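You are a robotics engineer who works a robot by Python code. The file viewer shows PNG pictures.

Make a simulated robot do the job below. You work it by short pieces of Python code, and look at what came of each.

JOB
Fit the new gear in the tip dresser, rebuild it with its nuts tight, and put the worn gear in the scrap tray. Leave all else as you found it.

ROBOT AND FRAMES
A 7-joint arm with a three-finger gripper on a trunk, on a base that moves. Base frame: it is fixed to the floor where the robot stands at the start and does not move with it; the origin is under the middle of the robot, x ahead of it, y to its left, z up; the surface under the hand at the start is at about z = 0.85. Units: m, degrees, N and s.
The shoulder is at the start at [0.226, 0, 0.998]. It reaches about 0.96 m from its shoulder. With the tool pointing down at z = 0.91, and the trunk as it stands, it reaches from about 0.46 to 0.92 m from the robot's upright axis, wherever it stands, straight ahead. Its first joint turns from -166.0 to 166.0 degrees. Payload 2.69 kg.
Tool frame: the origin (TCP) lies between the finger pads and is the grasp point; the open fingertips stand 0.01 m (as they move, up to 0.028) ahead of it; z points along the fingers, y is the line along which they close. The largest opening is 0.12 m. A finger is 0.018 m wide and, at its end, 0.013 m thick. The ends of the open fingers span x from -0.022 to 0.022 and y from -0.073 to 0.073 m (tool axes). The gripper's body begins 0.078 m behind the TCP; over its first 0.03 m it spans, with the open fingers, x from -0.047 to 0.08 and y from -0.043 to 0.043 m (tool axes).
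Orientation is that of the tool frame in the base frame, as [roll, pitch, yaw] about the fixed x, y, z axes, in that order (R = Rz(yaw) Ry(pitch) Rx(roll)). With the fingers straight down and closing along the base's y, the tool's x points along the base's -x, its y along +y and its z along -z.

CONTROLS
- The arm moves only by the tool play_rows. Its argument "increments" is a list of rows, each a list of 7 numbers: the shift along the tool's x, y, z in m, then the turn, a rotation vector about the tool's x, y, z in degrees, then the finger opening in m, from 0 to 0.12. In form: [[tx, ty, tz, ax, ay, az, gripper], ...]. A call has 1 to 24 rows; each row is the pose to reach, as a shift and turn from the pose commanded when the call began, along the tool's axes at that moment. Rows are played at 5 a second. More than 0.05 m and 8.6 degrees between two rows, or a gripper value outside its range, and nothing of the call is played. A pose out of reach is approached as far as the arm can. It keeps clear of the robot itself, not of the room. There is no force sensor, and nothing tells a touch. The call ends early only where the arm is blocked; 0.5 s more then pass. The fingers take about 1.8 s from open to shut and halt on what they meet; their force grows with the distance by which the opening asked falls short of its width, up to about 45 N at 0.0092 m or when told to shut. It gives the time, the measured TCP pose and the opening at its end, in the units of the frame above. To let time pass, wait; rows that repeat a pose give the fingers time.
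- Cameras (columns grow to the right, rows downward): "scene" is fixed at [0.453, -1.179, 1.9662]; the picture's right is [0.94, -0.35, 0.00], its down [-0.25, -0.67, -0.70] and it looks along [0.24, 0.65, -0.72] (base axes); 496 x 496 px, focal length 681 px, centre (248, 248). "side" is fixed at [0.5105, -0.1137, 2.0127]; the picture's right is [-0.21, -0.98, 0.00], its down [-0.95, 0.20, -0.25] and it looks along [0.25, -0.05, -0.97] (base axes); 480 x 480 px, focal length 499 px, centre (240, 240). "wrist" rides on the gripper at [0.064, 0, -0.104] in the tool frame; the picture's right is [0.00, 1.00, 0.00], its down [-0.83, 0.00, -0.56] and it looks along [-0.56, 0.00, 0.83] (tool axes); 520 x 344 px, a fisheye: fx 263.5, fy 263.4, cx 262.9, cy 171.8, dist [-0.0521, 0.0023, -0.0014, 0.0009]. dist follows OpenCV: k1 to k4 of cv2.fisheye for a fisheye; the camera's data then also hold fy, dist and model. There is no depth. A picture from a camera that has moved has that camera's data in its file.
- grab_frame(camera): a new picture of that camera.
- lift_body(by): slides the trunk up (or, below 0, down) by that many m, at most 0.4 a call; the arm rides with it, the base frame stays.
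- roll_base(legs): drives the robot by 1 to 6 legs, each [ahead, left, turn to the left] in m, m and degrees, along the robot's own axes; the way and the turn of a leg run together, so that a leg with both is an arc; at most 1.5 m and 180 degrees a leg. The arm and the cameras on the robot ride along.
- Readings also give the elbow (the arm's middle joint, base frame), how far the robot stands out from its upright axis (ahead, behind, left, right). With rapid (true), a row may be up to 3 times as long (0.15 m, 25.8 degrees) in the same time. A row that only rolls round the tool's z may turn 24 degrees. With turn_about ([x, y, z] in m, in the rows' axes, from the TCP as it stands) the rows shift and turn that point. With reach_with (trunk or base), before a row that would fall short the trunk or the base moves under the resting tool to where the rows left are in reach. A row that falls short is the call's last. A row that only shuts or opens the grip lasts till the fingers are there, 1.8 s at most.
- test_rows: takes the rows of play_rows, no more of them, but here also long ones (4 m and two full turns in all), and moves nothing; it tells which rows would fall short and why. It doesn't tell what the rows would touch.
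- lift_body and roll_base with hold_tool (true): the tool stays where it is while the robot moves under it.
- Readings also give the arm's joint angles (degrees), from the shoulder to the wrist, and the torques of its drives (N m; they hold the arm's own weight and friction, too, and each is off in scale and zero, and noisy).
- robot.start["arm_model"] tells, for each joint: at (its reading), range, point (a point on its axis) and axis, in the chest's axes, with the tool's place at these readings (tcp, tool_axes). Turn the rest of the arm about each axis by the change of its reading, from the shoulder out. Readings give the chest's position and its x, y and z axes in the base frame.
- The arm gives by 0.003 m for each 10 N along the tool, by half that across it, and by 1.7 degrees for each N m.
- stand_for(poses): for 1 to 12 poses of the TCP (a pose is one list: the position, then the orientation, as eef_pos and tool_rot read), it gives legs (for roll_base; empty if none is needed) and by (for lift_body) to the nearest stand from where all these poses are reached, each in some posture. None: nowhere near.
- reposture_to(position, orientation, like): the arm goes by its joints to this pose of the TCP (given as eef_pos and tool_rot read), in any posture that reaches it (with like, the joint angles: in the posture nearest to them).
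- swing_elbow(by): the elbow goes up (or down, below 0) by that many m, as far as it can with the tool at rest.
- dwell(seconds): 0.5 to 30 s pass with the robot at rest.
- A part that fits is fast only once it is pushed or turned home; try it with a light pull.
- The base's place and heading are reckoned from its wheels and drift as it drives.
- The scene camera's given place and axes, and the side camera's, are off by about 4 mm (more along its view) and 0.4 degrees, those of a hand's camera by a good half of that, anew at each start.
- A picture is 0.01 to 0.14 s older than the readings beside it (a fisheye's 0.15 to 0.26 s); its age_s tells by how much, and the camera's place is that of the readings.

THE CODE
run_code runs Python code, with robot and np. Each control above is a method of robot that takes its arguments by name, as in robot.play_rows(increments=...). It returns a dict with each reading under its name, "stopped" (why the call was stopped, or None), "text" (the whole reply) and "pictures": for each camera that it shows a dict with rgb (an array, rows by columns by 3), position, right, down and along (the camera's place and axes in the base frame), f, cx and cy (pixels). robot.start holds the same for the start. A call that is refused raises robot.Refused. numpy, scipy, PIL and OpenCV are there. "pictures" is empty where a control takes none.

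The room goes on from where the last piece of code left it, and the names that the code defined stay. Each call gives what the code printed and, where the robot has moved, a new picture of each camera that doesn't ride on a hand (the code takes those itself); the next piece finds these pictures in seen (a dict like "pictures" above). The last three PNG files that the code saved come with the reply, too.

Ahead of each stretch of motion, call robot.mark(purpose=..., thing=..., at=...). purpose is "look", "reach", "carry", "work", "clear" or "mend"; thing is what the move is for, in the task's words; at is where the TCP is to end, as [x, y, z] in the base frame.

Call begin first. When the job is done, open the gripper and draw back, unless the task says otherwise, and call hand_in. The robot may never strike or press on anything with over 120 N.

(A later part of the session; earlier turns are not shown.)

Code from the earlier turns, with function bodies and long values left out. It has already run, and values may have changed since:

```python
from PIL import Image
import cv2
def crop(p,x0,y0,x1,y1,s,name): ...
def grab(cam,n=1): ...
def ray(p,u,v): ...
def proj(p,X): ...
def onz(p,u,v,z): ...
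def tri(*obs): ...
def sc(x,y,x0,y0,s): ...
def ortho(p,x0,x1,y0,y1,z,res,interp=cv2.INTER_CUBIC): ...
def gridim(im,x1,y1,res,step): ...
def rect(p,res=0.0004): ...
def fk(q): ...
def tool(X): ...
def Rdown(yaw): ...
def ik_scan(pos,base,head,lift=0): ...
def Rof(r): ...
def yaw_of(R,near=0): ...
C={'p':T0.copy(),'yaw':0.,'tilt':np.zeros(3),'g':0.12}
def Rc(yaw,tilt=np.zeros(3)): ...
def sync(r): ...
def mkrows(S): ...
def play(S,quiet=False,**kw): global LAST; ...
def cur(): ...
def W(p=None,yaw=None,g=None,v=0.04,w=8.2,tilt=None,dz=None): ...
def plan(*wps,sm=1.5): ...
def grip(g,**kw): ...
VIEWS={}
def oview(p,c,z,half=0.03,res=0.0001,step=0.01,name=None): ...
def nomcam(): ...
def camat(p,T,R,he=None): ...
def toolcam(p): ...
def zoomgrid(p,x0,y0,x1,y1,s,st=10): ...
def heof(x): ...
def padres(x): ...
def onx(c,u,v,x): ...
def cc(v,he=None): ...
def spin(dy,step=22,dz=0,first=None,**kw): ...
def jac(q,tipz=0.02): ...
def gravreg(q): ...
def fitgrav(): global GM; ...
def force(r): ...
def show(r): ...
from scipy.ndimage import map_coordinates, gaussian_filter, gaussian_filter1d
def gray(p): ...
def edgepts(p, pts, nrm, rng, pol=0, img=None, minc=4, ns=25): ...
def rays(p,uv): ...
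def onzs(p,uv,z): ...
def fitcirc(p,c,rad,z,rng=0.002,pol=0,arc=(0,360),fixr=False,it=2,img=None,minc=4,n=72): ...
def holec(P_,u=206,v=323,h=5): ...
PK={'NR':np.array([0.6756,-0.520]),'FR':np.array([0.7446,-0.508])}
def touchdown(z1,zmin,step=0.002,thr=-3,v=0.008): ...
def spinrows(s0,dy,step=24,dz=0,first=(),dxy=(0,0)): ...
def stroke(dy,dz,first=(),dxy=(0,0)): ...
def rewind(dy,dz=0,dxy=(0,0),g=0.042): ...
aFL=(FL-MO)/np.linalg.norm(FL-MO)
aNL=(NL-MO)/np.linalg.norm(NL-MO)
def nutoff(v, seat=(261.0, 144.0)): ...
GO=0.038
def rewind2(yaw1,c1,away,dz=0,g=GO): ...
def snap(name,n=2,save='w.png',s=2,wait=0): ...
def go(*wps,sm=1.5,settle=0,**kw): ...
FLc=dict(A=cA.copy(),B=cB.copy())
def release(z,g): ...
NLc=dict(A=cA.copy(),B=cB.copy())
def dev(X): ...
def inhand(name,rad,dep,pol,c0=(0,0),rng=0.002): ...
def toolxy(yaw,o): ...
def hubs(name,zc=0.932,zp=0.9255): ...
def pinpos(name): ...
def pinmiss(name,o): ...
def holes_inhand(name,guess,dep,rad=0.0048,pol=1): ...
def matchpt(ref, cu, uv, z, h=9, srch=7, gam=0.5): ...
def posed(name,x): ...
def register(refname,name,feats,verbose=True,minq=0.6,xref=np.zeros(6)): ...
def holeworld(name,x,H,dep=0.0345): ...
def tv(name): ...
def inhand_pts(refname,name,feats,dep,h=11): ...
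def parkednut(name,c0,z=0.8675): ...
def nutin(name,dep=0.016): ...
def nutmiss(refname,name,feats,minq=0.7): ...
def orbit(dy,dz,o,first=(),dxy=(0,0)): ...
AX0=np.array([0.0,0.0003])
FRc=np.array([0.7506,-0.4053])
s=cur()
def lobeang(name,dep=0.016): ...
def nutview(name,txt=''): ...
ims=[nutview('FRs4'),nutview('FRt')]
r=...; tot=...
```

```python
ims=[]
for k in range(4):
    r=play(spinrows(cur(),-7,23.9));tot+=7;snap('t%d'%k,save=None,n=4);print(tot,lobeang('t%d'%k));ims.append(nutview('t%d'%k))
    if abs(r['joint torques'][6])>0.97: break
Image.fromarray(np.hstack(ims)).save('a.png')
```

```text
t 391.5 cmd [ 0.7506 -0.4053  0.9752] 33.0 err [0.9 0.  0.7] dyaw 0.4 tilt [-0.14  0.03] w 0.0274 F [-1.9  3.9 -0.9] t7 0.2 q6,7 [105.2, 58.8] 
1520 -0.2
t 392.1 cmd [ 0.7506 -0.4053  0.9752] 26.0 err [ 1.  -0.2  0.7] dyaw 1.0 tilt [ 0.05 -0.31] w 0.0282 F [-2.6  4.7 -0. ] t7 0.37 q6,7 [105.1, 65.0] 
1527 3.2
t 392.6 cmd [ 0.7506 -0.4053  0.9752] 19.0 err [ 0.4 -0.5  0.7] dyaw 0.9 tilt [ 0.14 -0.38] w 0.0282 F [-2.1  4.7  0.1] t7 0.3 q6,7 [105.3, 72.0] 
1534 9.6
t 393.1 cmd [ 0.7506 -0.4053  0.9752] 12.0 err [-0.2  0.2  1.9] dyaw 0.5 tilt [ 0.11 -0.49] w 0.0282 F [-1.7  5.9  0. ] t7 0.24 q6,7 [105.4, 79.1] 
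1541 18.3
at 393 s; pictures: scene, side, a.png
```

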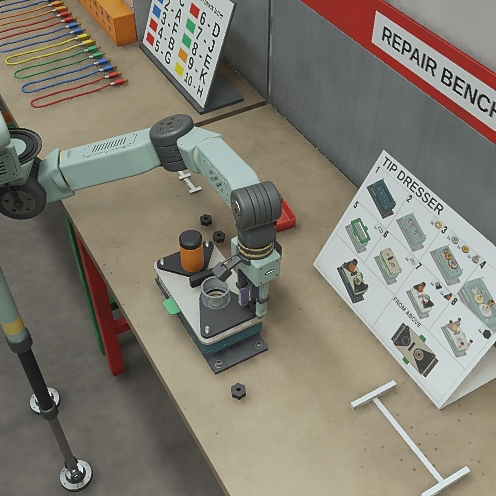

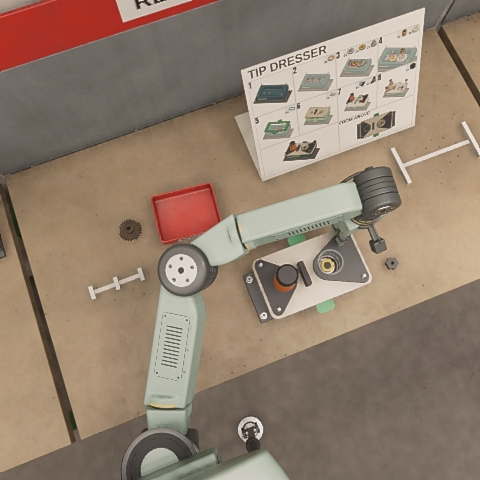

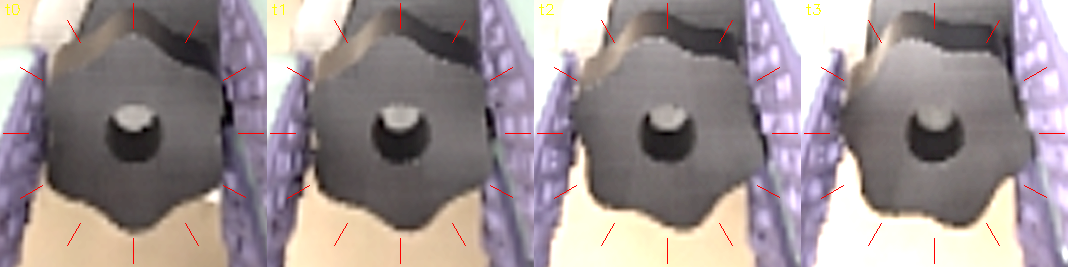

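```python
print([(n,lobeang(n)) for n in ['NRgrip','NRt60','FRat','FR160','FLat','FL32','NLat','NL126','FRs4']])
robot.mark(purpose='clear',thing='far right nut',at=[*FRc,1.0])
r=grip(0.044,quiet=True);snap('FRdone',save=None,n=3)
robot.mark(purpose='reach',thing='near right nut',at=[*PK['NR'],0.8835])
S=plan(W([*FRc,1.002],25,v=0.02),W([0.70,-0.50,0.995],70),W([*PK['NR'],0.95],105),W([*PK['NR'],0.905],125,v=0.02));S=np.vstack([S,S[-1:]])
t=robot.test_rows(increments=mkrows(S[:24]))['text'];print(len(S),t);assert 'every row' in t
r=play(S)
v=cc(snap('NRhov2',save='a.png',n=3));a=parkednut('NRhov2',PK['NR']);print(a['c']-PK['NR'],a['n'],a['px'])
crop(VIEWS['NRnow'],0,0,520,344,2,'c.png')
```

```text
[('NRgrip', 2.2), ('NRt60', 0.1), ('FRat', -7.1), ('FR160', -6.6), ('FLat', -1.7), ('FL32', -3.3), ('NLat', -19.5), ('NL126', -24.6), ('FRs4', -0.4)]
17 every row is in reach
t 397.4 cmd [ 0.6756 -0.52    0.905 ] 125.0 err [0.4 1.4 1.9] dyaw 0.1 tilt [-0.02 -0.14] w 0.0432 F [-0.2 -0.3 -0.5] t7 0.05 q6,7 [96.0, -37.8] 
[ 0.0001 -0.001 ] 67 [261.1857 126.0667]
at 397 s; pictures: scene, side, a.png, c.png
```

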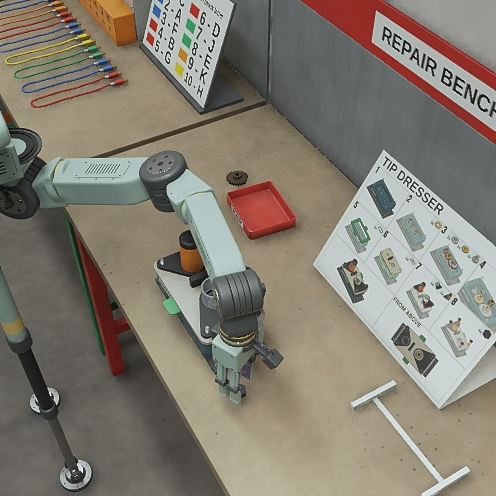

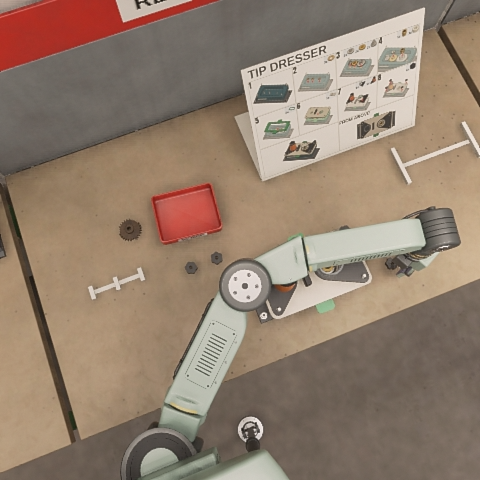

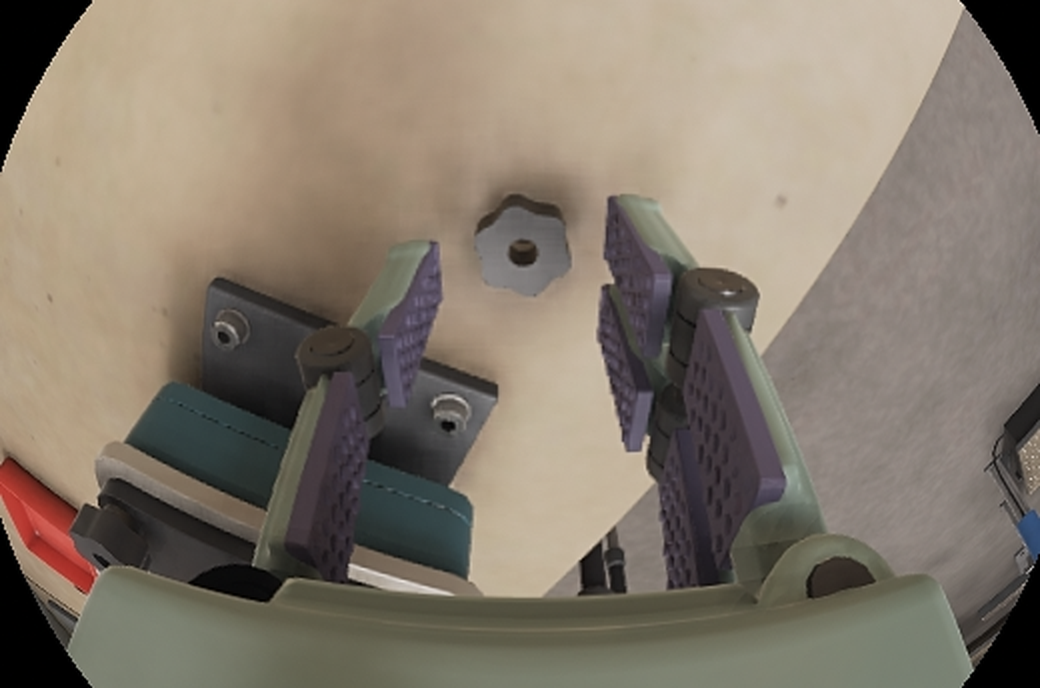

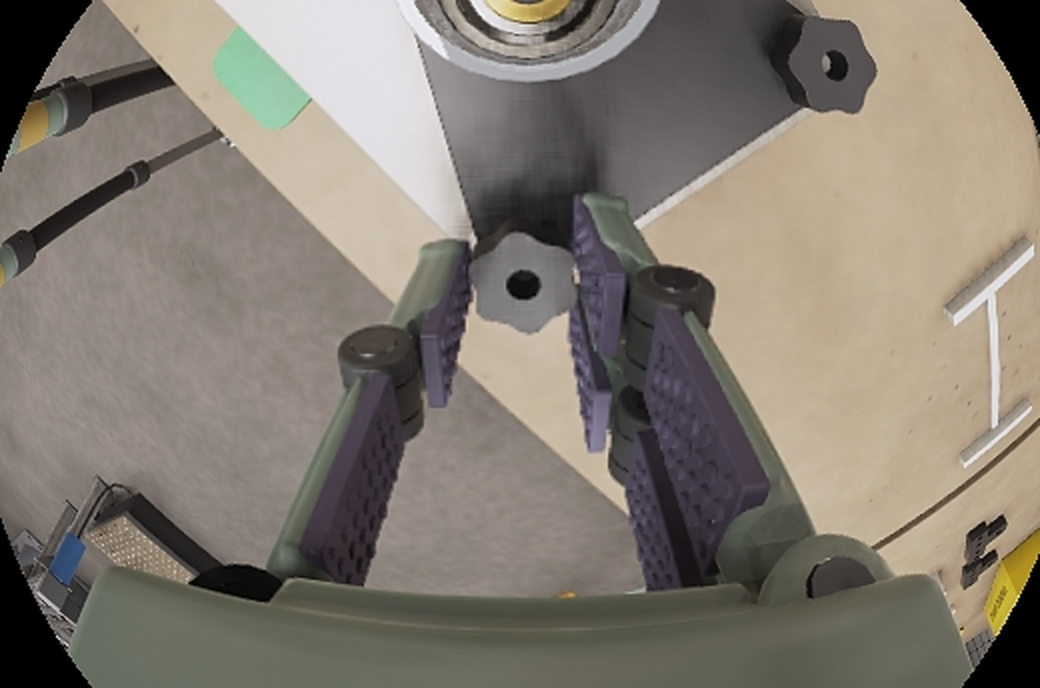

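```python
def nutmiss(refname,name,feats,minq=0.7,dref=0.016):
    x=register(refname,name,feats,minq=minq)
    A=holeworld(refname,np.zeros(6),[nutin(refname,dref)[0]],dref)[0];B=holeworld(name,x,[nutin(name)[0]],0.016)[0]
    print('in hand',nutin(refname,dref),nutin(name),'miss mm',(A-B)*1000);return (A-B)[:2]
c=a['c']+toolxy(C['yaw'],[-0.0006,0])
r=go(W([*c,0.8845],v=0.011),sm=1.0)
r=grip(0);snap('NRgrip2',save=None,n=3);o=nutin('NRgrip2')[0];print(o)
NRc=np.array([0.6480,-0.4229]);tgt=NRc-toolxy(240.3,o-AX0)
robot.mark(purpose='carry',thing='near right nut',at=[*tgt,0.979])
S=plan(W([*c,0.91],135,v=0.02),W([*c,0.995],175,v=0.035),W([*tgt,1.008],235,v=0.03),W([*tgt,0.989],240.3,v=0.009));S=np.vstack([S,S[-1:]])
t=robot.test_rows(increments=mkrows(S[:24]))['text'];print(len(S),t);assert 'every row' in t
r=play(S)
snap('NRover',save='a.png',n=4)
FNR=[(416.5,32.5,0.9595,9),(109,36,0.9265,6),(138,62,0.9265,6),(118,15,0.9265,6),(476,158,0.858,7),(513,123,0.858,6),(484,231,0.858,6),(68,15,0.849,5),(262,9,0.932,7),(496,274,0.87,9),(318,111,0.9385,5)]
m=nutmiss('NRnow','NRover',FNR,dref=0.0175)
```

```text
t 398.5 cmd [ 0.6754 -0.5205  0.8845] 125.0 err [ 0.4  1.7 -0.1] dyaw -0.0 tilt [-0.11 -0.2 ] w 0.0432 F [-0.5 -0.1  0. ] t7 0.01 q6,7 [94.2, -38.4] 
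t 399.4 cmd [ 0.6754 -0.5205  0.8845] 125.0 err [ 0.5  1.7 -0.2] dyaw -0.0 tilt [-0.05 -0.28] w 0.0281 F [-0.3 -0.   0.3] t7 -0.08 q6,7 [94.2, -38.4] 
[-0.0004  0.0006]
19 every row is in reach
t 403.3 cmd [ 0.6479 -0.4224  0.989 ] 240.3 err [-0.5 -0.2  1.1] dyaw 0.1 tilt [0.14 0.04] w 0.0281 F [-0.8 -0.1 -0.5] t7 -0.07 q6,7 [97.9, -160.7] 
[(np.float64(0.97), [-3.3, -1.9]), (np.float64(0.98), [2.6, 0.6]), (np.float64(0.97), [2.0, 0.0]), (np.float64(0.99), [2.2, 1.1]), (np.float64(0.98), [-1.0, -3.8]), (np.float64(0.97), [-1.4, -3.9]), (np.float64(0.97), [0.3, -3.5]), (np.float64(0.99), [1.3, 1.6]), (np.float64(0.79), [-1.0, 0.1]), (np.float64(0.98), [1.1, -3.1]), (np.float64(0.92), [-1.0, -2.1])]
pose [-0.3664  0.2615  4.0794 -0.1325 -0.0821 -0.5475] +- [0.2252 0.1468 0.2682 0.0874 0.1153 0.0351] res [-0.6 -0.1 -0.3  0.2  0.2  0.  -0.2  0.   0.1  0.2  0.1  0.4  0.  -0.  -0.  -0.1  0.3  0.1 -0.1 -0.1  0.2 -0.5]
in hand (array([0.0003, 0.0005]), array([261.266 , 142.1672]), 72) (array([-0.0004,  0.0006]), array([261.3385, 144.7167]), 72) miss mm [  0.5364  -0.0857 -12.3814]
at 403 s; pictures: scene, side, a.png
```

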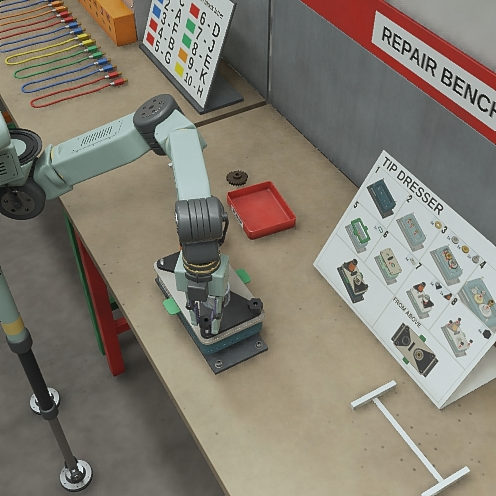

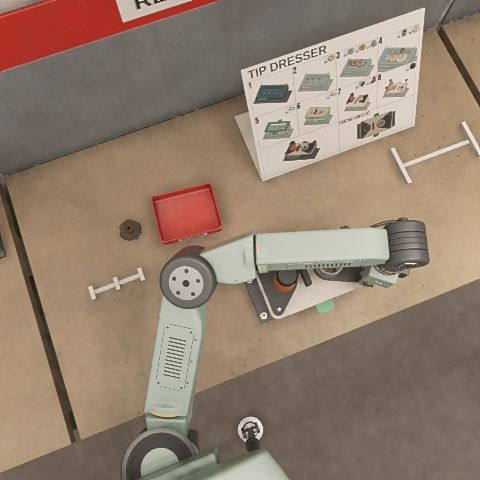

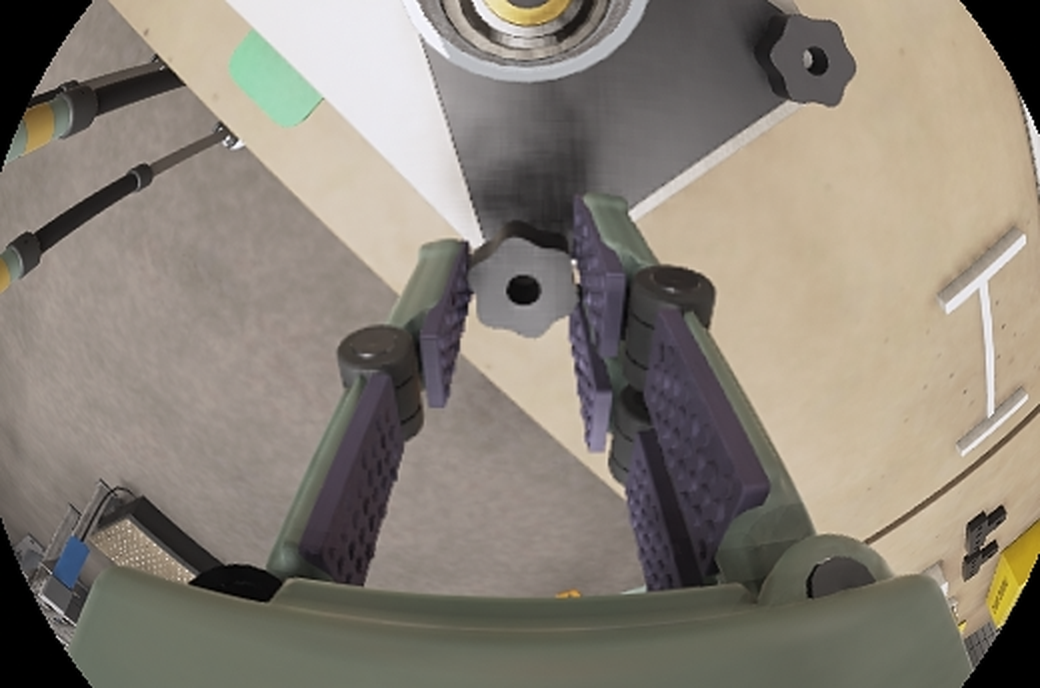

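```python
def seatnut(m,z1=0.9785):
    tgt=C['p'][:2]+m
    r=go(W([*tgt,C['p'][2]-0.002],v=0.002),W([*tgt,z1+0.0035],v=0.004),sm=0.001)
    if force(r)[2]<-4: return r,False
    r=go(W([*tgt,z1],v=0.004),sm=0.001)
    while force(r)[2]>-3.5 and C['p'][2]>0.972: r=go(W(dz=-0.002,v=0.01),sm=0.001)
    return r,True
r,ok=seatnut(m)
snap('NRon',save=None,n=4);m=nutmiss('NRnow','NRon',FNR,dref=0.0175)
zc=C['p'][2]-force(r)[2]*0.00036;print('contact',zc)
if ok and zc<0.9815 and np.linalg.norm(m)<0.001:
    o=nutin('NRon')[0]-AX0
    robot.mark(purpose='work',thing='near right nut',at=[*C['p'][:2],0.9755])
    r=play(orbit(-325,-0.0006,o,first=(10,28)));tot=325
    r=go(W(dz=0.005,v=0.005),sm=0.001)
```

```text
t 404.4 cmd [ 0.6485 -0.4225  0.982 ] 240.3 err [-2.   0.7 -0.2] dyaw 0.0 tilt [ 0.17 -0.1 ] w 0.0281 F [-0.2 -0.3 -0.3] t7 -0.06 q6,7 [97.1, -160.9] 
t 404.7 cmd [ 0.6485 -0.4225  0.9785] 240.3 err [-0.7 -0.7  2.7] dyaw 0.0 tilt [ 0.12 -0.19] w 0.0281 F [-0.4  1.  -4.7] t7 -0.03 q6,7 [96.8, -160.9] 
[(np.float64(0.98), [-3.9, -1.1]), (np.float64(0.99), [3.2, -1.4]), (np.float64(0.98), [2.9, -2.0]), (np.float64(1.0), [3.1, -0.6]), (np.float64(0.98), [-2.5, -2.1]), (np.float64(0.97), [-2.5, -2.1]), (np.float64(0.99), [-1.6, -2.3]), (np.float64(0.99), [1.7, -0.6]), (np.float64(0.85), [1.0, -0.1]), (np.float64(0.98), [-1.2, -1.8]), (np.float64(0.97), [-0.3, -3.4])]
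pose [-0.8458  0.0039  4.3163 -0.1218 -0.3372  0.0475] +- [0.1967 0.1297 0.2157 0.085  0.1179 0.0335] res [ 0.2 -0.2  0.1  0.1  0.   0.2  0.3 -0.3  0.1 -0.2 -0.2  0.1 -0.   0.1 -0.1 -0.  -0.1 -0.1  0.1 -0.1 -0.4  0.4]
in hand (array([0.0003, 0.0005]), array([261.266 , 142.1672]), 72) (array([-0.0004,  0.0006]), array([261.3316, 144.6833]), 68) miss mm [ 0.3947  0.2332 -2.1196]
contact 0.980208649296123
t 408.2 cmd [ 0.6482 -0.4226  0.9779] -84.7 err [-1.5 -0.8  2.1] dyaw -0.2 tilt [-0.2  -0.02] w 0.028 F [2.4 2.1 0.5] t7 0.01 q6,7 [106.8, 160.7] 
t 408.7 cmd [ 0.6482 -0.4226  0.9829] -84.7 err [-1.5 -0.8 -2.9] dyaw -0.2 tilt [-0.2  -0.02] w 0.028 F [1.4 3.8 8.9] t7 0.01 q6,7 [106.8, 160.7]
at 409 s; pictures: scene, side
```

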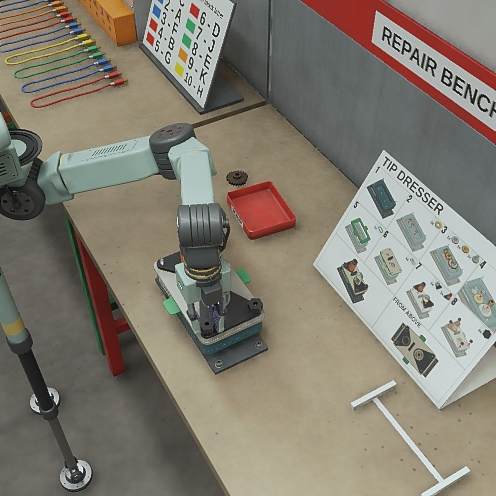

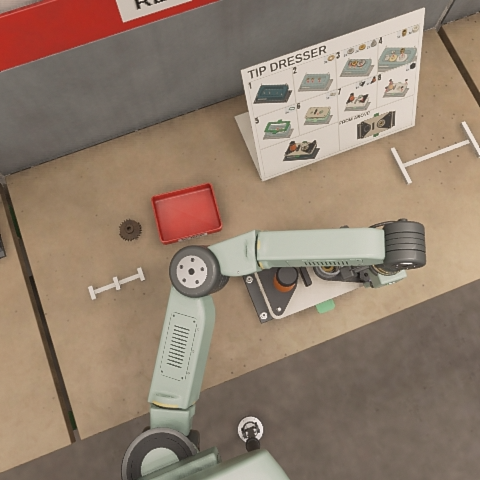

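```python
def tighten(first,ymin,dxy=(0,0),goal=0.68):
    r=stroke(-first,-first/360e3,dxy=dxy);a=first;peak=0;n=0
    while C['yaw']-9>ymin:
        t=r['joint torques'][6];peak=max(peak,t)
        if t>goal or (peak>0.5 and t<peak-0.2): break
        st=min(22 if peak<0.15 else 12 if t<0.45 else 9,C['yaw']-ymin)
        r=play(spinrows(cur(),-st,23.9,-st/360e3));a+=st;snap('t',save=None,n=2);print(a,lobeang('t'))
        n+=peak>0.15
        if n>9: break
    return r,a,max(peak,r['joint torques'][6])
NRc=np.array([0.6479,-0.4231])
s=cur();s[2]=0.9785;r=play([s],quiet=True)
for k in range(3):
    r=rewind(240.3-C['yaw'],dxy=NRc-C['p'][:2])
    r=stroke(-325,-0.0009);tot+=325
    if abs(r['joint torques'][6])>0.2: break
snap('NRs4',save=None,n=3);ph=lobeang('NRs4');back=270+(ph+9-270)%60;print(tot,ph,back)
r=rewind(back)
r,a,pk=tighten(150,-80);print(tot+a,pk)
snap('NRt',save='a.png',n=3);
```

```text
t 417.1 cmd [ 0.6479 -0.4231  0.9776] -84.7 err [ 0.2 -0.1  1.9] dyaw -0.2 tilt [-0.27 -0.33] w 0.028 F [-0.3  2.8  0. ] t7 0.03 q6,7 [105.0, 161.1] 
t 425.3 cmd [ 0.6479 -0.4231  0.9767] -84.7 err [-0.7 -0.2  1.9] dyaw -0.0 tilt [-0.09 -0.11] w 0.0276 F [-2.4  4.  -0.3] t7 0.04 q6,7 [105.6, 160.8] 
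t 433.4 cmd [ 0.6479 -0.4231  0.9758] -84.7 err [-0.1  0.4  0.5] dyaw -0.0 tilt [ 0.02 -0.2 ] w 0.0276 F [0.2 0.5 0.4] t7 0.09 q6,7 [105.5, 160.6] 
1300 -0.6 308.4
t 440.0 cmd [ 0.6479 -0.4231  0.9754] 73.7 err [-0.3  0.   1.5] dyaw 0.1 tilt [-0.25 -0.14] w 0.0277 F [-1.   0.5  0.5] t7 0.02 q6,7 [104.6, 2.6] 
t 440.7 cmd [ 0.6479 -0.4231  0.9753] 51.7 err [-0.3  0.   1.5] dyaw 0.6 tilt [-0.14 -0.02] w 0.0277 F [-0.2  0.2  0.1] t7 0.3 q6,7 [105.0, 24.1] 
172 -14.6
t 441.7 cmd [ 0.6479 -0.4231  0.9753] 39.7 err [-0.3  0.1  1.5] dyaw 0.5 tilt [-0.22 -0.05] w 0.0277 F [-0.5  0.5  3.3] t7 0.39 q6,7 [105.7, 35.9] 
184 -10.2
t 442.3 cmd [ 0.6479 -0.4231  0.9753] 27.7 err [-0.3  0.1  1.5] dyaw 1.1 tilt [-0.18  0.13] w 0.0277 F [ 0.6 -0.3  5.4] t7 0.64 q6,7 [104.1, 47.7] 
196 -11.0
t 442.9 cmd [ 0.6479 -0.4231  0.9752] 18.7 err [-0.1  0.1  1.7] dyaw 1.7 tilt [-0.35  0.08] w 0.0281 F [-0.1  0.1  3.2] t7 0.75 q6,7 [104.7, 56.1] 
205 -12.9
1505 0.75
at 443 s; pictures: scene, side, a.png
```

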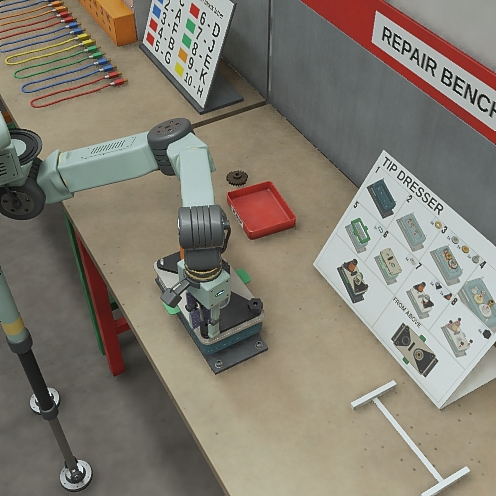

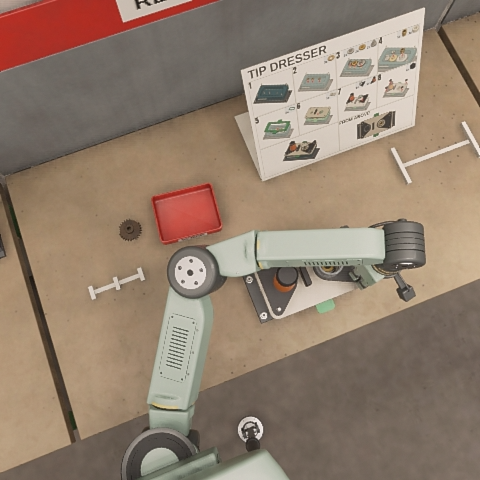

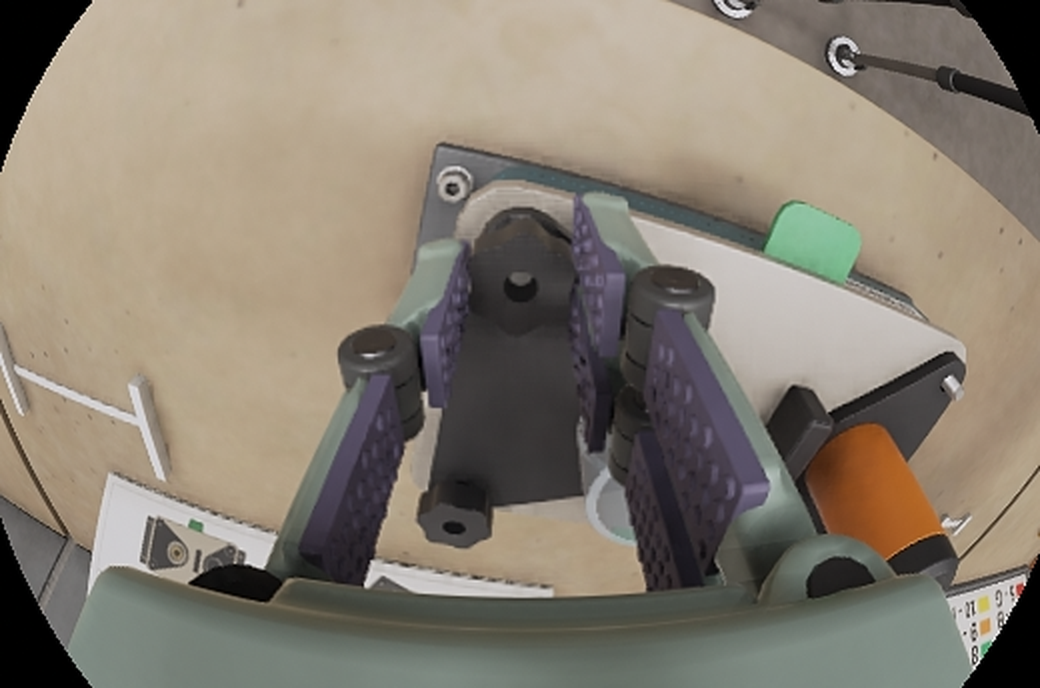

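```python
robot.mark(purpose='clear',thing='near right nut',at=[*NRc,1.02])
r=grip(0.042,quiet=True);snap('NRdone',save=None,n=3)
robot.mark(purpose='reach',thing='far left nut',at=[*PK['FL'],0.883])
S=plan(W([*NRc,1.022],20,v=0.025),W([0.775,-0.30,1.025],32),W([0.78,-0.15,0.99],45),W([*PK['FL'],0.945],50,v=0.03),W([*PK['FL'],0.905],50,v=0.02));S=np.vstack([S,S[-1:]])
t=robot.test_rows(increments=mkrows(S[:24]))['text'];print(len(S),t);assert 'every row' in t
r=play(S)
v=cc(snap('FLhov2',save='a.png',n=3));a=parkednut('FLhov2',PK['FL']);print(a['c']-PK['FL'],a['n'],a['px'])
crop(VIEWS['FLb3'],0,0,520,344,2,'c.png')
```

```text
17 every row is in reach
t 447.8 cmd [ 0.7708 -0.1181  0.905 ] 50.0 err [-1.2 -0.3  1. ] dyaw 0.1 tilt [ 0.01 -0.14] w 0.0414 F [-0.4  0.1 -0.1] t7 -0.03 q6,7 [95.8, 50.1] 
[-0.0013 -0.0014] 47 [260.5591 124.5077]
at 448 s; pictures: scene, side, a.png, c.png
```

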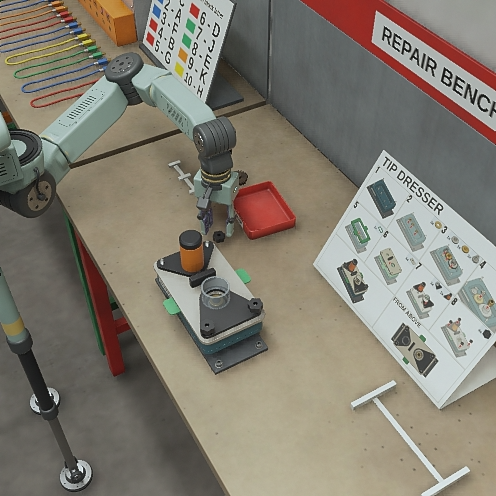

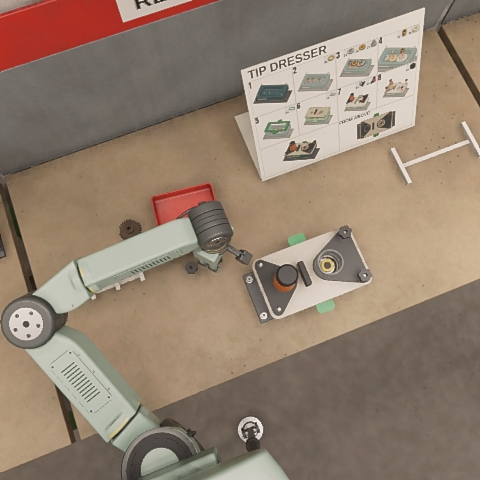

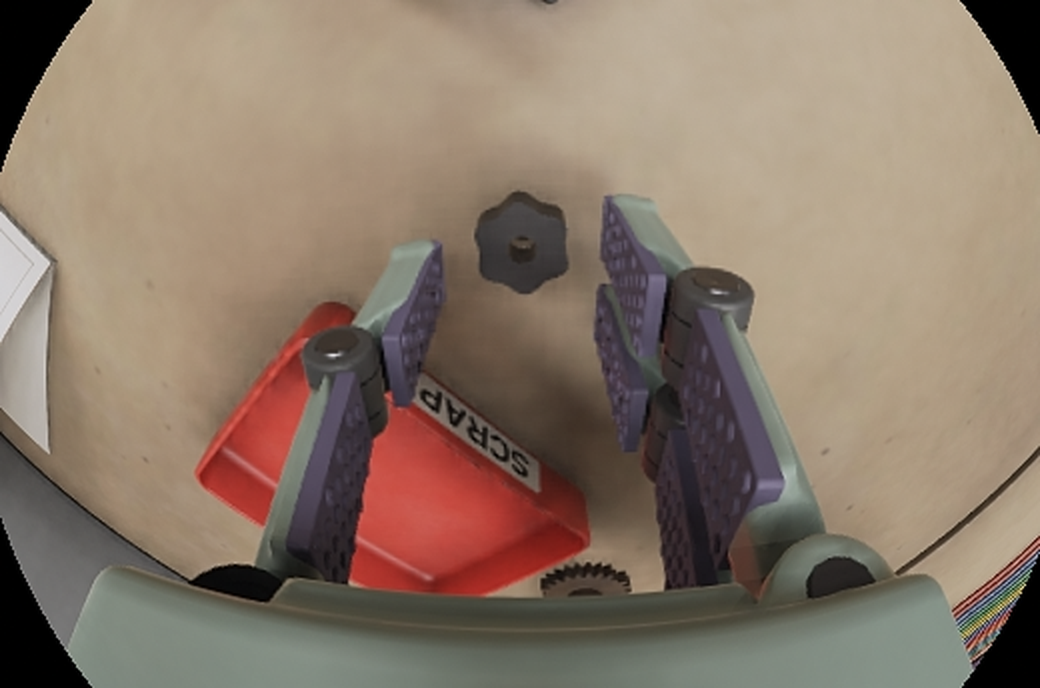

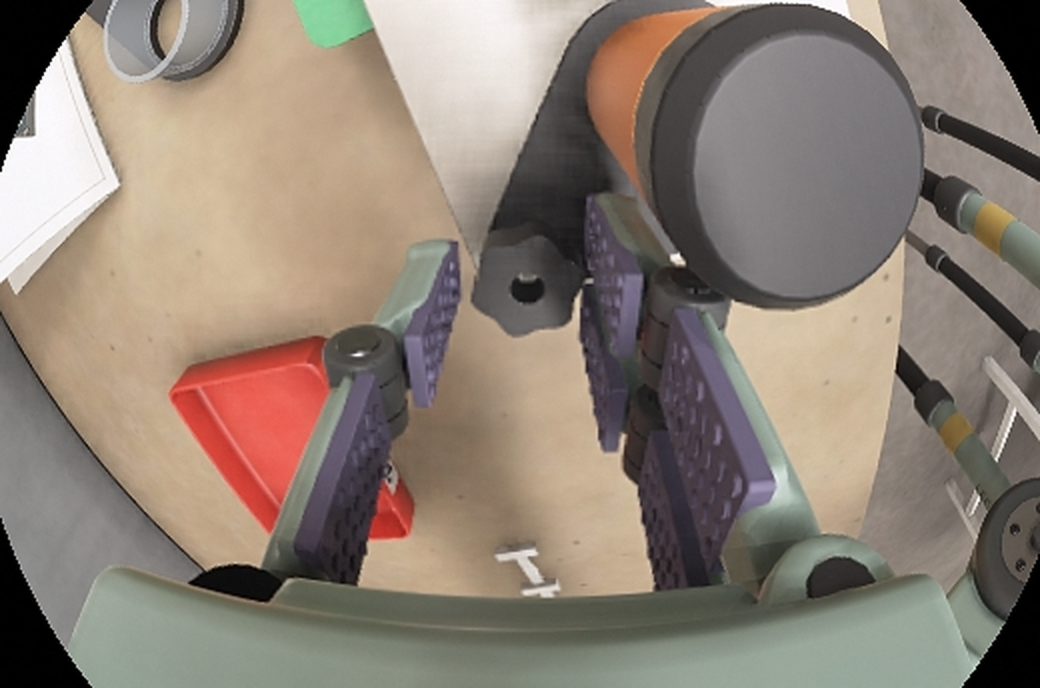

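```python
print(C, PK, FLc, NLc, aFL, aNL, GO, AX0)
print({k:a[k] for k in a if k in('c','r','n','px')})
for n in ['FRhov2','FRgrip2','FRover','FRon','NRhov2','NRgrip2','NRover','NRon','FLb3','FLfree','FLparked','NLoB','NLfree','NLparked','FLhov2']:
    print(n,{k:np.round(v,4).tolist() for k,v in VIEWS[n]['C'].items()},round(VIEWS[n]['w'],4))
crop(VIEWS['FLhov2'],0,0,520,344,2,'w.png')
crop(VIEWS['FLb3'],0,0,520,344,2,'w2.png')
```

```text
{'p': array([ 0.7708, -0.1181,  0.905 ]), 'yaw': np.float64(50.0), 'tilt': array([0., 0., 0.]), 'g': np.float64(0.042)} {'NR': array([ 0.6756, -0.52  ]), 'FR': array([ 0.7446, -0.508 ]), 'GD': array([ 0.8632, -0.3359]), 'FL': array([ 0.7708, -0.1181]), 'NL': array([ 0.76 , -0.054]), 'MO': array([ 0.8451, -0.2298]), 'HD': array([ 0.6414, -0.009 ]), 'SP': array([0.7641, 0.0107]), 'WG': array([0.885, 0.075])} {'A': array([ 0.7161, -0.208 ]), 'B': array([ 0.7174, -0.209 ])} {'A': array([ 0.614 , -0.2251]), 'B': array([ 0.6146, -0.2257])} [0.727  0.6867] [-0.9143  0.4051] 0.038 [0.     0.0003]
{'c': array([ 0.7695, -0.1195]), 'r': 0.0044, 'n': 47, 'px': array([260.5591, 124.5077])}
FRhov2 {'p': [0.7446, -0.508, 0.905], 'yaw': 175.0, 'tilt': [0.0, 0.0, 0.0], 'g': 0.044} 0.0439
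FRgrip2 {'p': [0.7449, -0.5085, 0.8835], 'yaw': 175.0, 'tilt': [0.0, 0.0, 0.0], 'g': 0.0} 0.0285
FRover {'p': [0.7511, -0.404, 0.988], 'yaw': 253.0, 'tilt': [0.0, 0.0, 0.0], 'g': 0.0} 0.0285
FRon {'p': [0.7504, -0.4052, 0.977], 'yaw': 253.0, 'tilt': [0.0, 0.0, 0.0], 'g': 0.0} 0.0285
NRhov2 {'p': [0.6756, -0.52, 0.905], 'yaw': 125.0, 'tilt': [0.0, 0.0, 0.0], 'g': 0.044} 0.0432
NRgrip2 {'p': [0.6754, -0.5205, 0.8845], 'yaw': 125.0, 'tilt': [0.0, 0.0, 0.0], 'g': 0.0} 0.0281
NRover {'p': [0.6479, -0.4224, 0.989], 'yaw': 240.3, 'tilt': [0.0, 0.0, 0.0], 'g': 0.0} 0.0281
NRon {'p': [0.6485, -0.4225, 0.9785], 'yaw': 240.3, 'tilt': [0.0, 0.0, 0.0], 'g': 0.0} 0.0281
FLb3 {'p': [0.7179, -0.2086, 0.9777], 'yaw': 80.0, 'tilt': [0.0, 0.0, 0.0], 'g': 0.038} 0.0386
FLfree {'p': [0.7174, -0.209, 0.9826], 'yaw': 82.0, 'tilt': [0.0, 0.0, 0.0], 'g': 0.0} 0.028
FLparked {'p': [0.7708, -0.1181, 0.8825], 'yaw': 20.0, 'tilt': [0.0, 0.0, 0.0], 'g': 0.04} 0.0397
NLoB {'p': [0.6139, -0.2257, 0.9762], 'yaw': 194.0, 'tilt': [0.0, 0.0, 0.0], 'g': 0.038} 0.0378
NLfree {'p': [0.6146, -0.2257, 0.9826], 'yaw': 188.0, 'tilt': [0.0, 0.0, 0.0], 'g': 0.0} 0.0279
NLparked {'p': [0.76, -0.054, 0.883], 'yaw': 70.0, 'tilt': [0.0, 0.0, 0.0], 'g': 0.04} 0.0396
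FLhov2 {'p': [0.7708, -0.1181, 0.905], 'yaw': 50.0, 'tilt': [0.0, 0.0, 0.0], 'g': 0.042} 0.0414
at 448 s; pictures: w.png, w2.png
```

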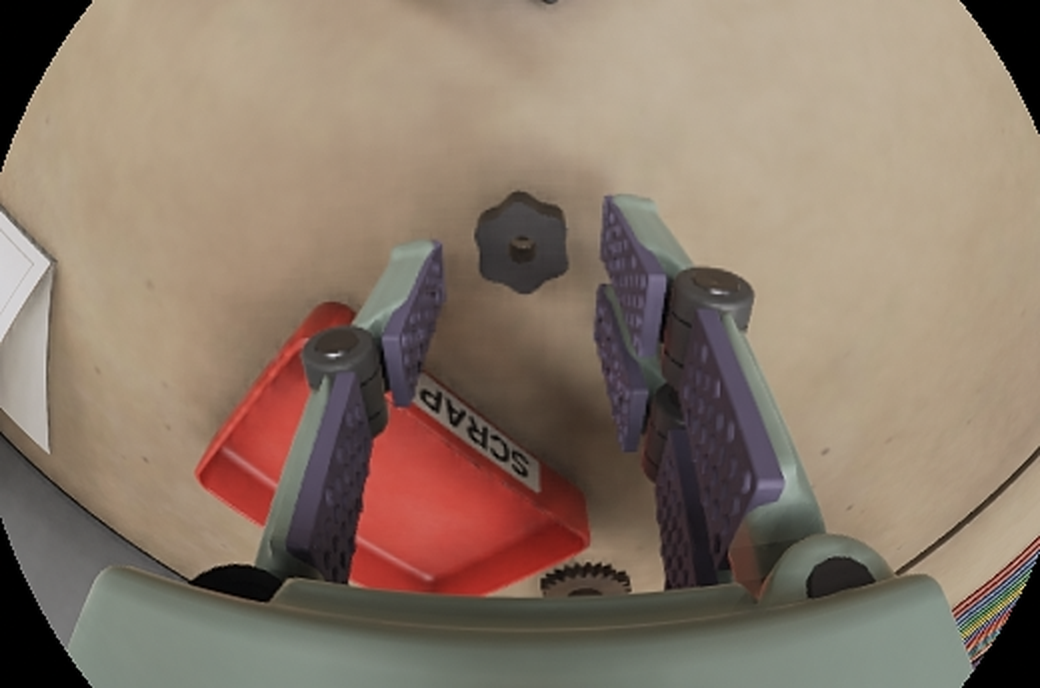

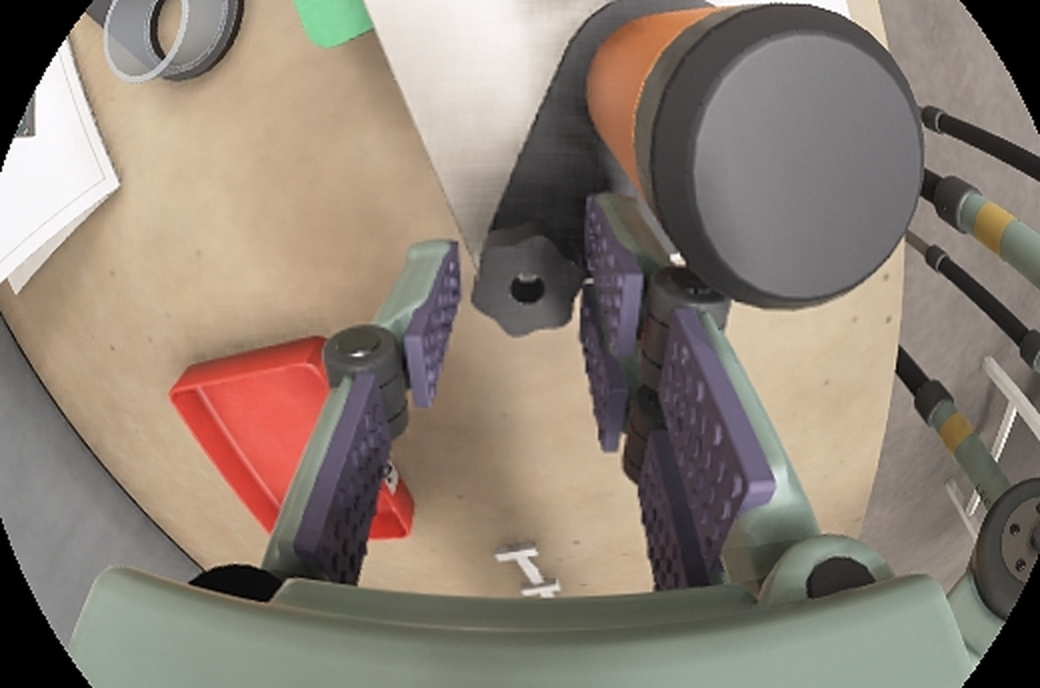

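```python
c=a['c']+toolxy(C['yaw'],[-0.0006,0])
robot.mark(purpose='reach',thing='far left nut',at=[float(c[0]),float(c[1]),0.8835])
r=go(W([*c,0.8835],v=0.012),sm=1.0)
r=grip(0)
snap('FLgrip2');print(nutin('FLgrip2'),lobeang('FLgrip2'))
```

```text
t 448.9 cmd [ 0.7699 -0.119   0.8835] 50.0 err [-0.6  0.2  0.8] dyaw 0.1 tilt [-0.06 -0.08] w 0.0414 F [-0.5 -0.3  1. ] t7 -0.09 q6,7 [94.2, 49.6] 
t 449.8 cmd [ 0.7699 -0.119   0.8835] 50.0 err [-0.7  0.2  0.9] dyaw 0.1 tilt [ 0.01 -0.14] w 0.0283 F [-0.6  0.1  1.2] t7 0.01 q6,7 [94.2, 49.6] 
(array([-0.0012,  0.0001]), array([260.3812, 145.9502]), 21) 2.6
at 450 s; pictures: scene, side, w.png
```

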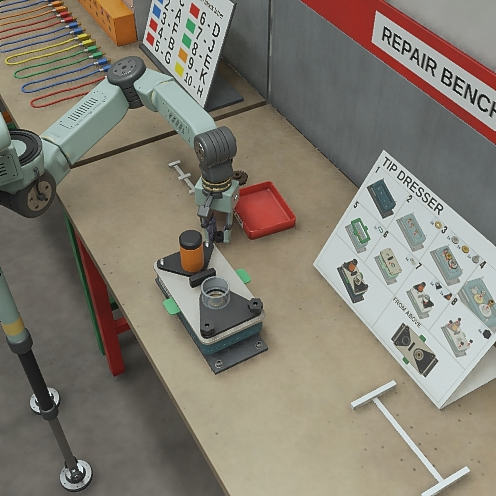

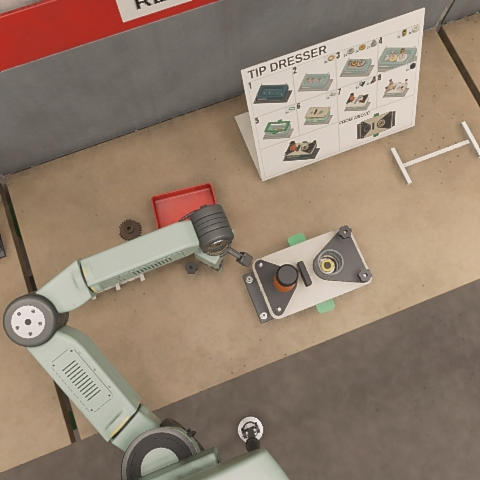

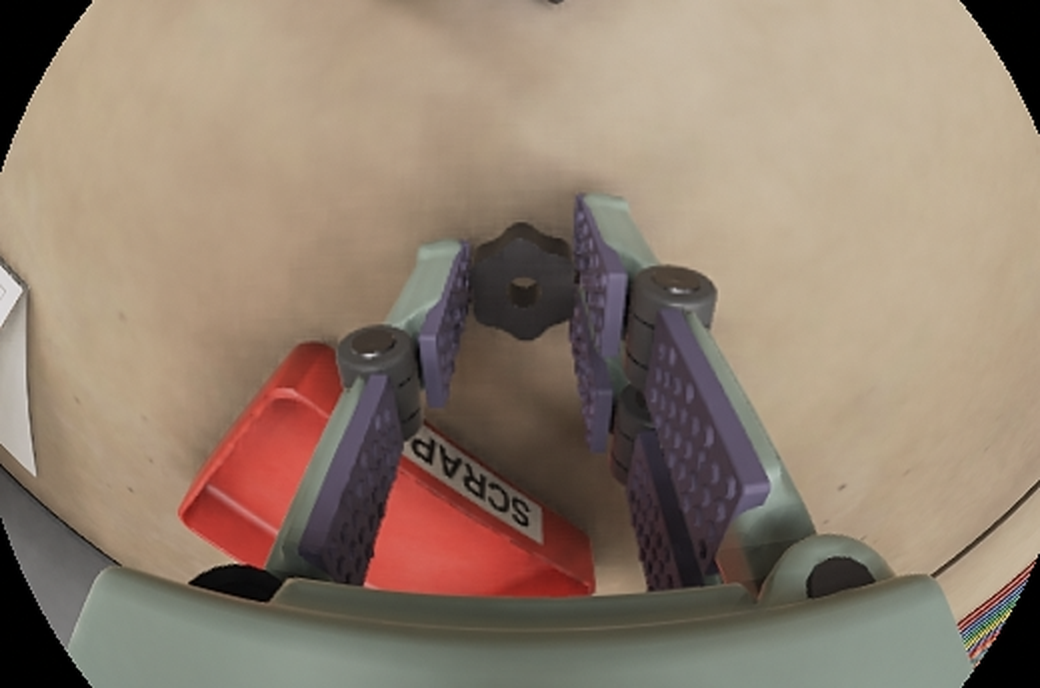

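```python
o=nutin('FLgrip2')[0]
tg=FLc['B']-toolxy(80,o-AX0)
print(tg)
robot.mark(purpose='carry',thing='far left nut',at=[float(tg[0]),float(tg[1]),0.9785])
p0=C['p'].copy()
r=go(W(dz=0.02,v=0.02),W([*(p0[:2]*0.9+tg*0.1),0.98],yaw=62,v=0.04),W([*(tg+0.045*np.array([0.5,0.866])),1.003],yaw=74,v=0.035),W([*tg,1.0],yaw=80,v=0.02),W([*tg,0.989],v=0.006),sm=1.2,settle=1)
snap('FLover')
feats=[(158,21,0.9265),(183,14,0.9265),(87,195,0.88),(160,170,0.88),(203,266,0.88),(59,92,0.85),(7,144,0.85),(258,276,0.853)]
m=nutmiss('FLb3','FLover',feats,dref=0.016)
```

```text
[ 0.717  -0.2101]
t 452.1 cmd [ 0.717  -0.2101  0.989 ] 80.0 err [-0.7  1.  -0.3] dyaw 0.1 tilt [-0.02 -0.1 ] w 0.0283 F [-0.2 -0.3 -0.7] t7 -0.07 q6,7 [100.1, 8.7] 
[(np.float64(0.97), [-0.8, -1.1]), (np.float64(0.97), [-0.4, -1.4]), (np.float64(0.98), [0.3, -0.4]), (np.float64(0.63), [0.4, -0.4]), (np.float64(0.73), [0.6, -1.1]), (np.float64(0.97), [0.3, 0.0]), (np.float64(0.84), [0.5, 0.7]), (np.float64(0.94), [0.9, -1.3])]
pose [-0.0078  1.3067  1.3493  0.0477  0.1036 -0.3823] +- [0.2716 0.3615 0.8425 0.1551 0.1246 0.0653] res [ 0.3 -0.1 -0.3  0.1  0.2 -0.1  0.1  0.1 -0.1  0.  -0.1 -0.1 -0.1  0.1]
in hand (array([0.0001, 0.0015]), array([263.2763, 143.861 ]), 55) (array([-0.0011,  0.0005]), array([261.2908, 145.8978]), 72) miss mm [ -0.1957  -0.853  -12.6093]
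at 452 s; pictures: scene, side, w.png
```

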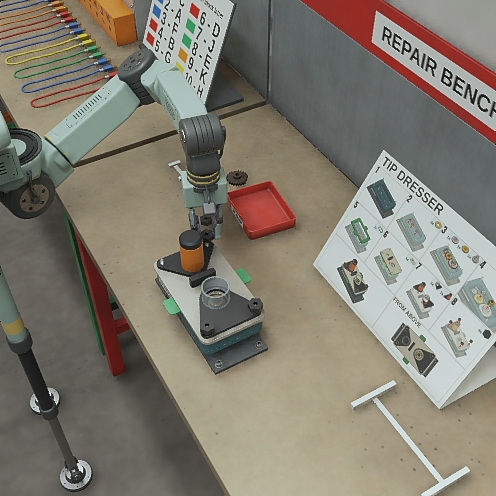

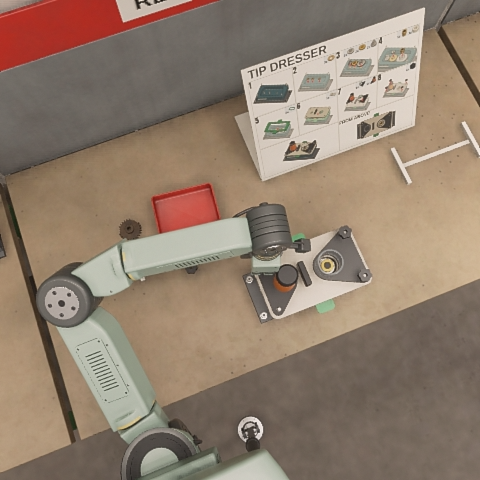

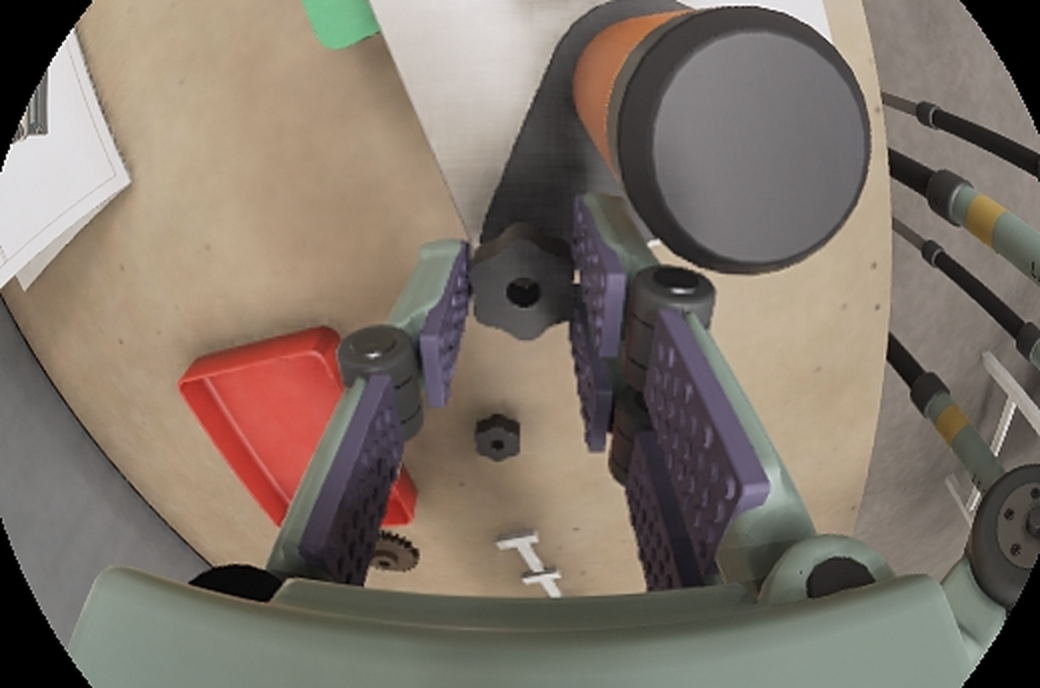

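```python
r,ok=seatnut(m);print(ok)
snap('FLon');print(nutin('FLon'),lobeang('FLon'))
```

```text
t 453.2 cmd [ 0.7168 -0.211   0.982 ] 80.0 err [-0.8  0.8  0.6] dyaw 0.1 tilt [ 0.18 -0.13] w 0.0283 F [-1.2  0.4  0.3] t7 0.01 q6,7 [99.5, 8.4] 
t 453.6 cmd [ 0.7168 -0.211   0.9785] 80.0 err [0.1 1.1 2.7] dyaw 0.1 tilt [ 0.06 -0.21] w 0.0283 F [-1.9  0.2 -5.7] t7 -0.01 q6,7 [99.3, 8.4] 
True
(array([-0.0011,  0.0005]), array([261.2295, 145.8904]), 69) 5.2
at 454 s; pictures: scene, side, w.png
```

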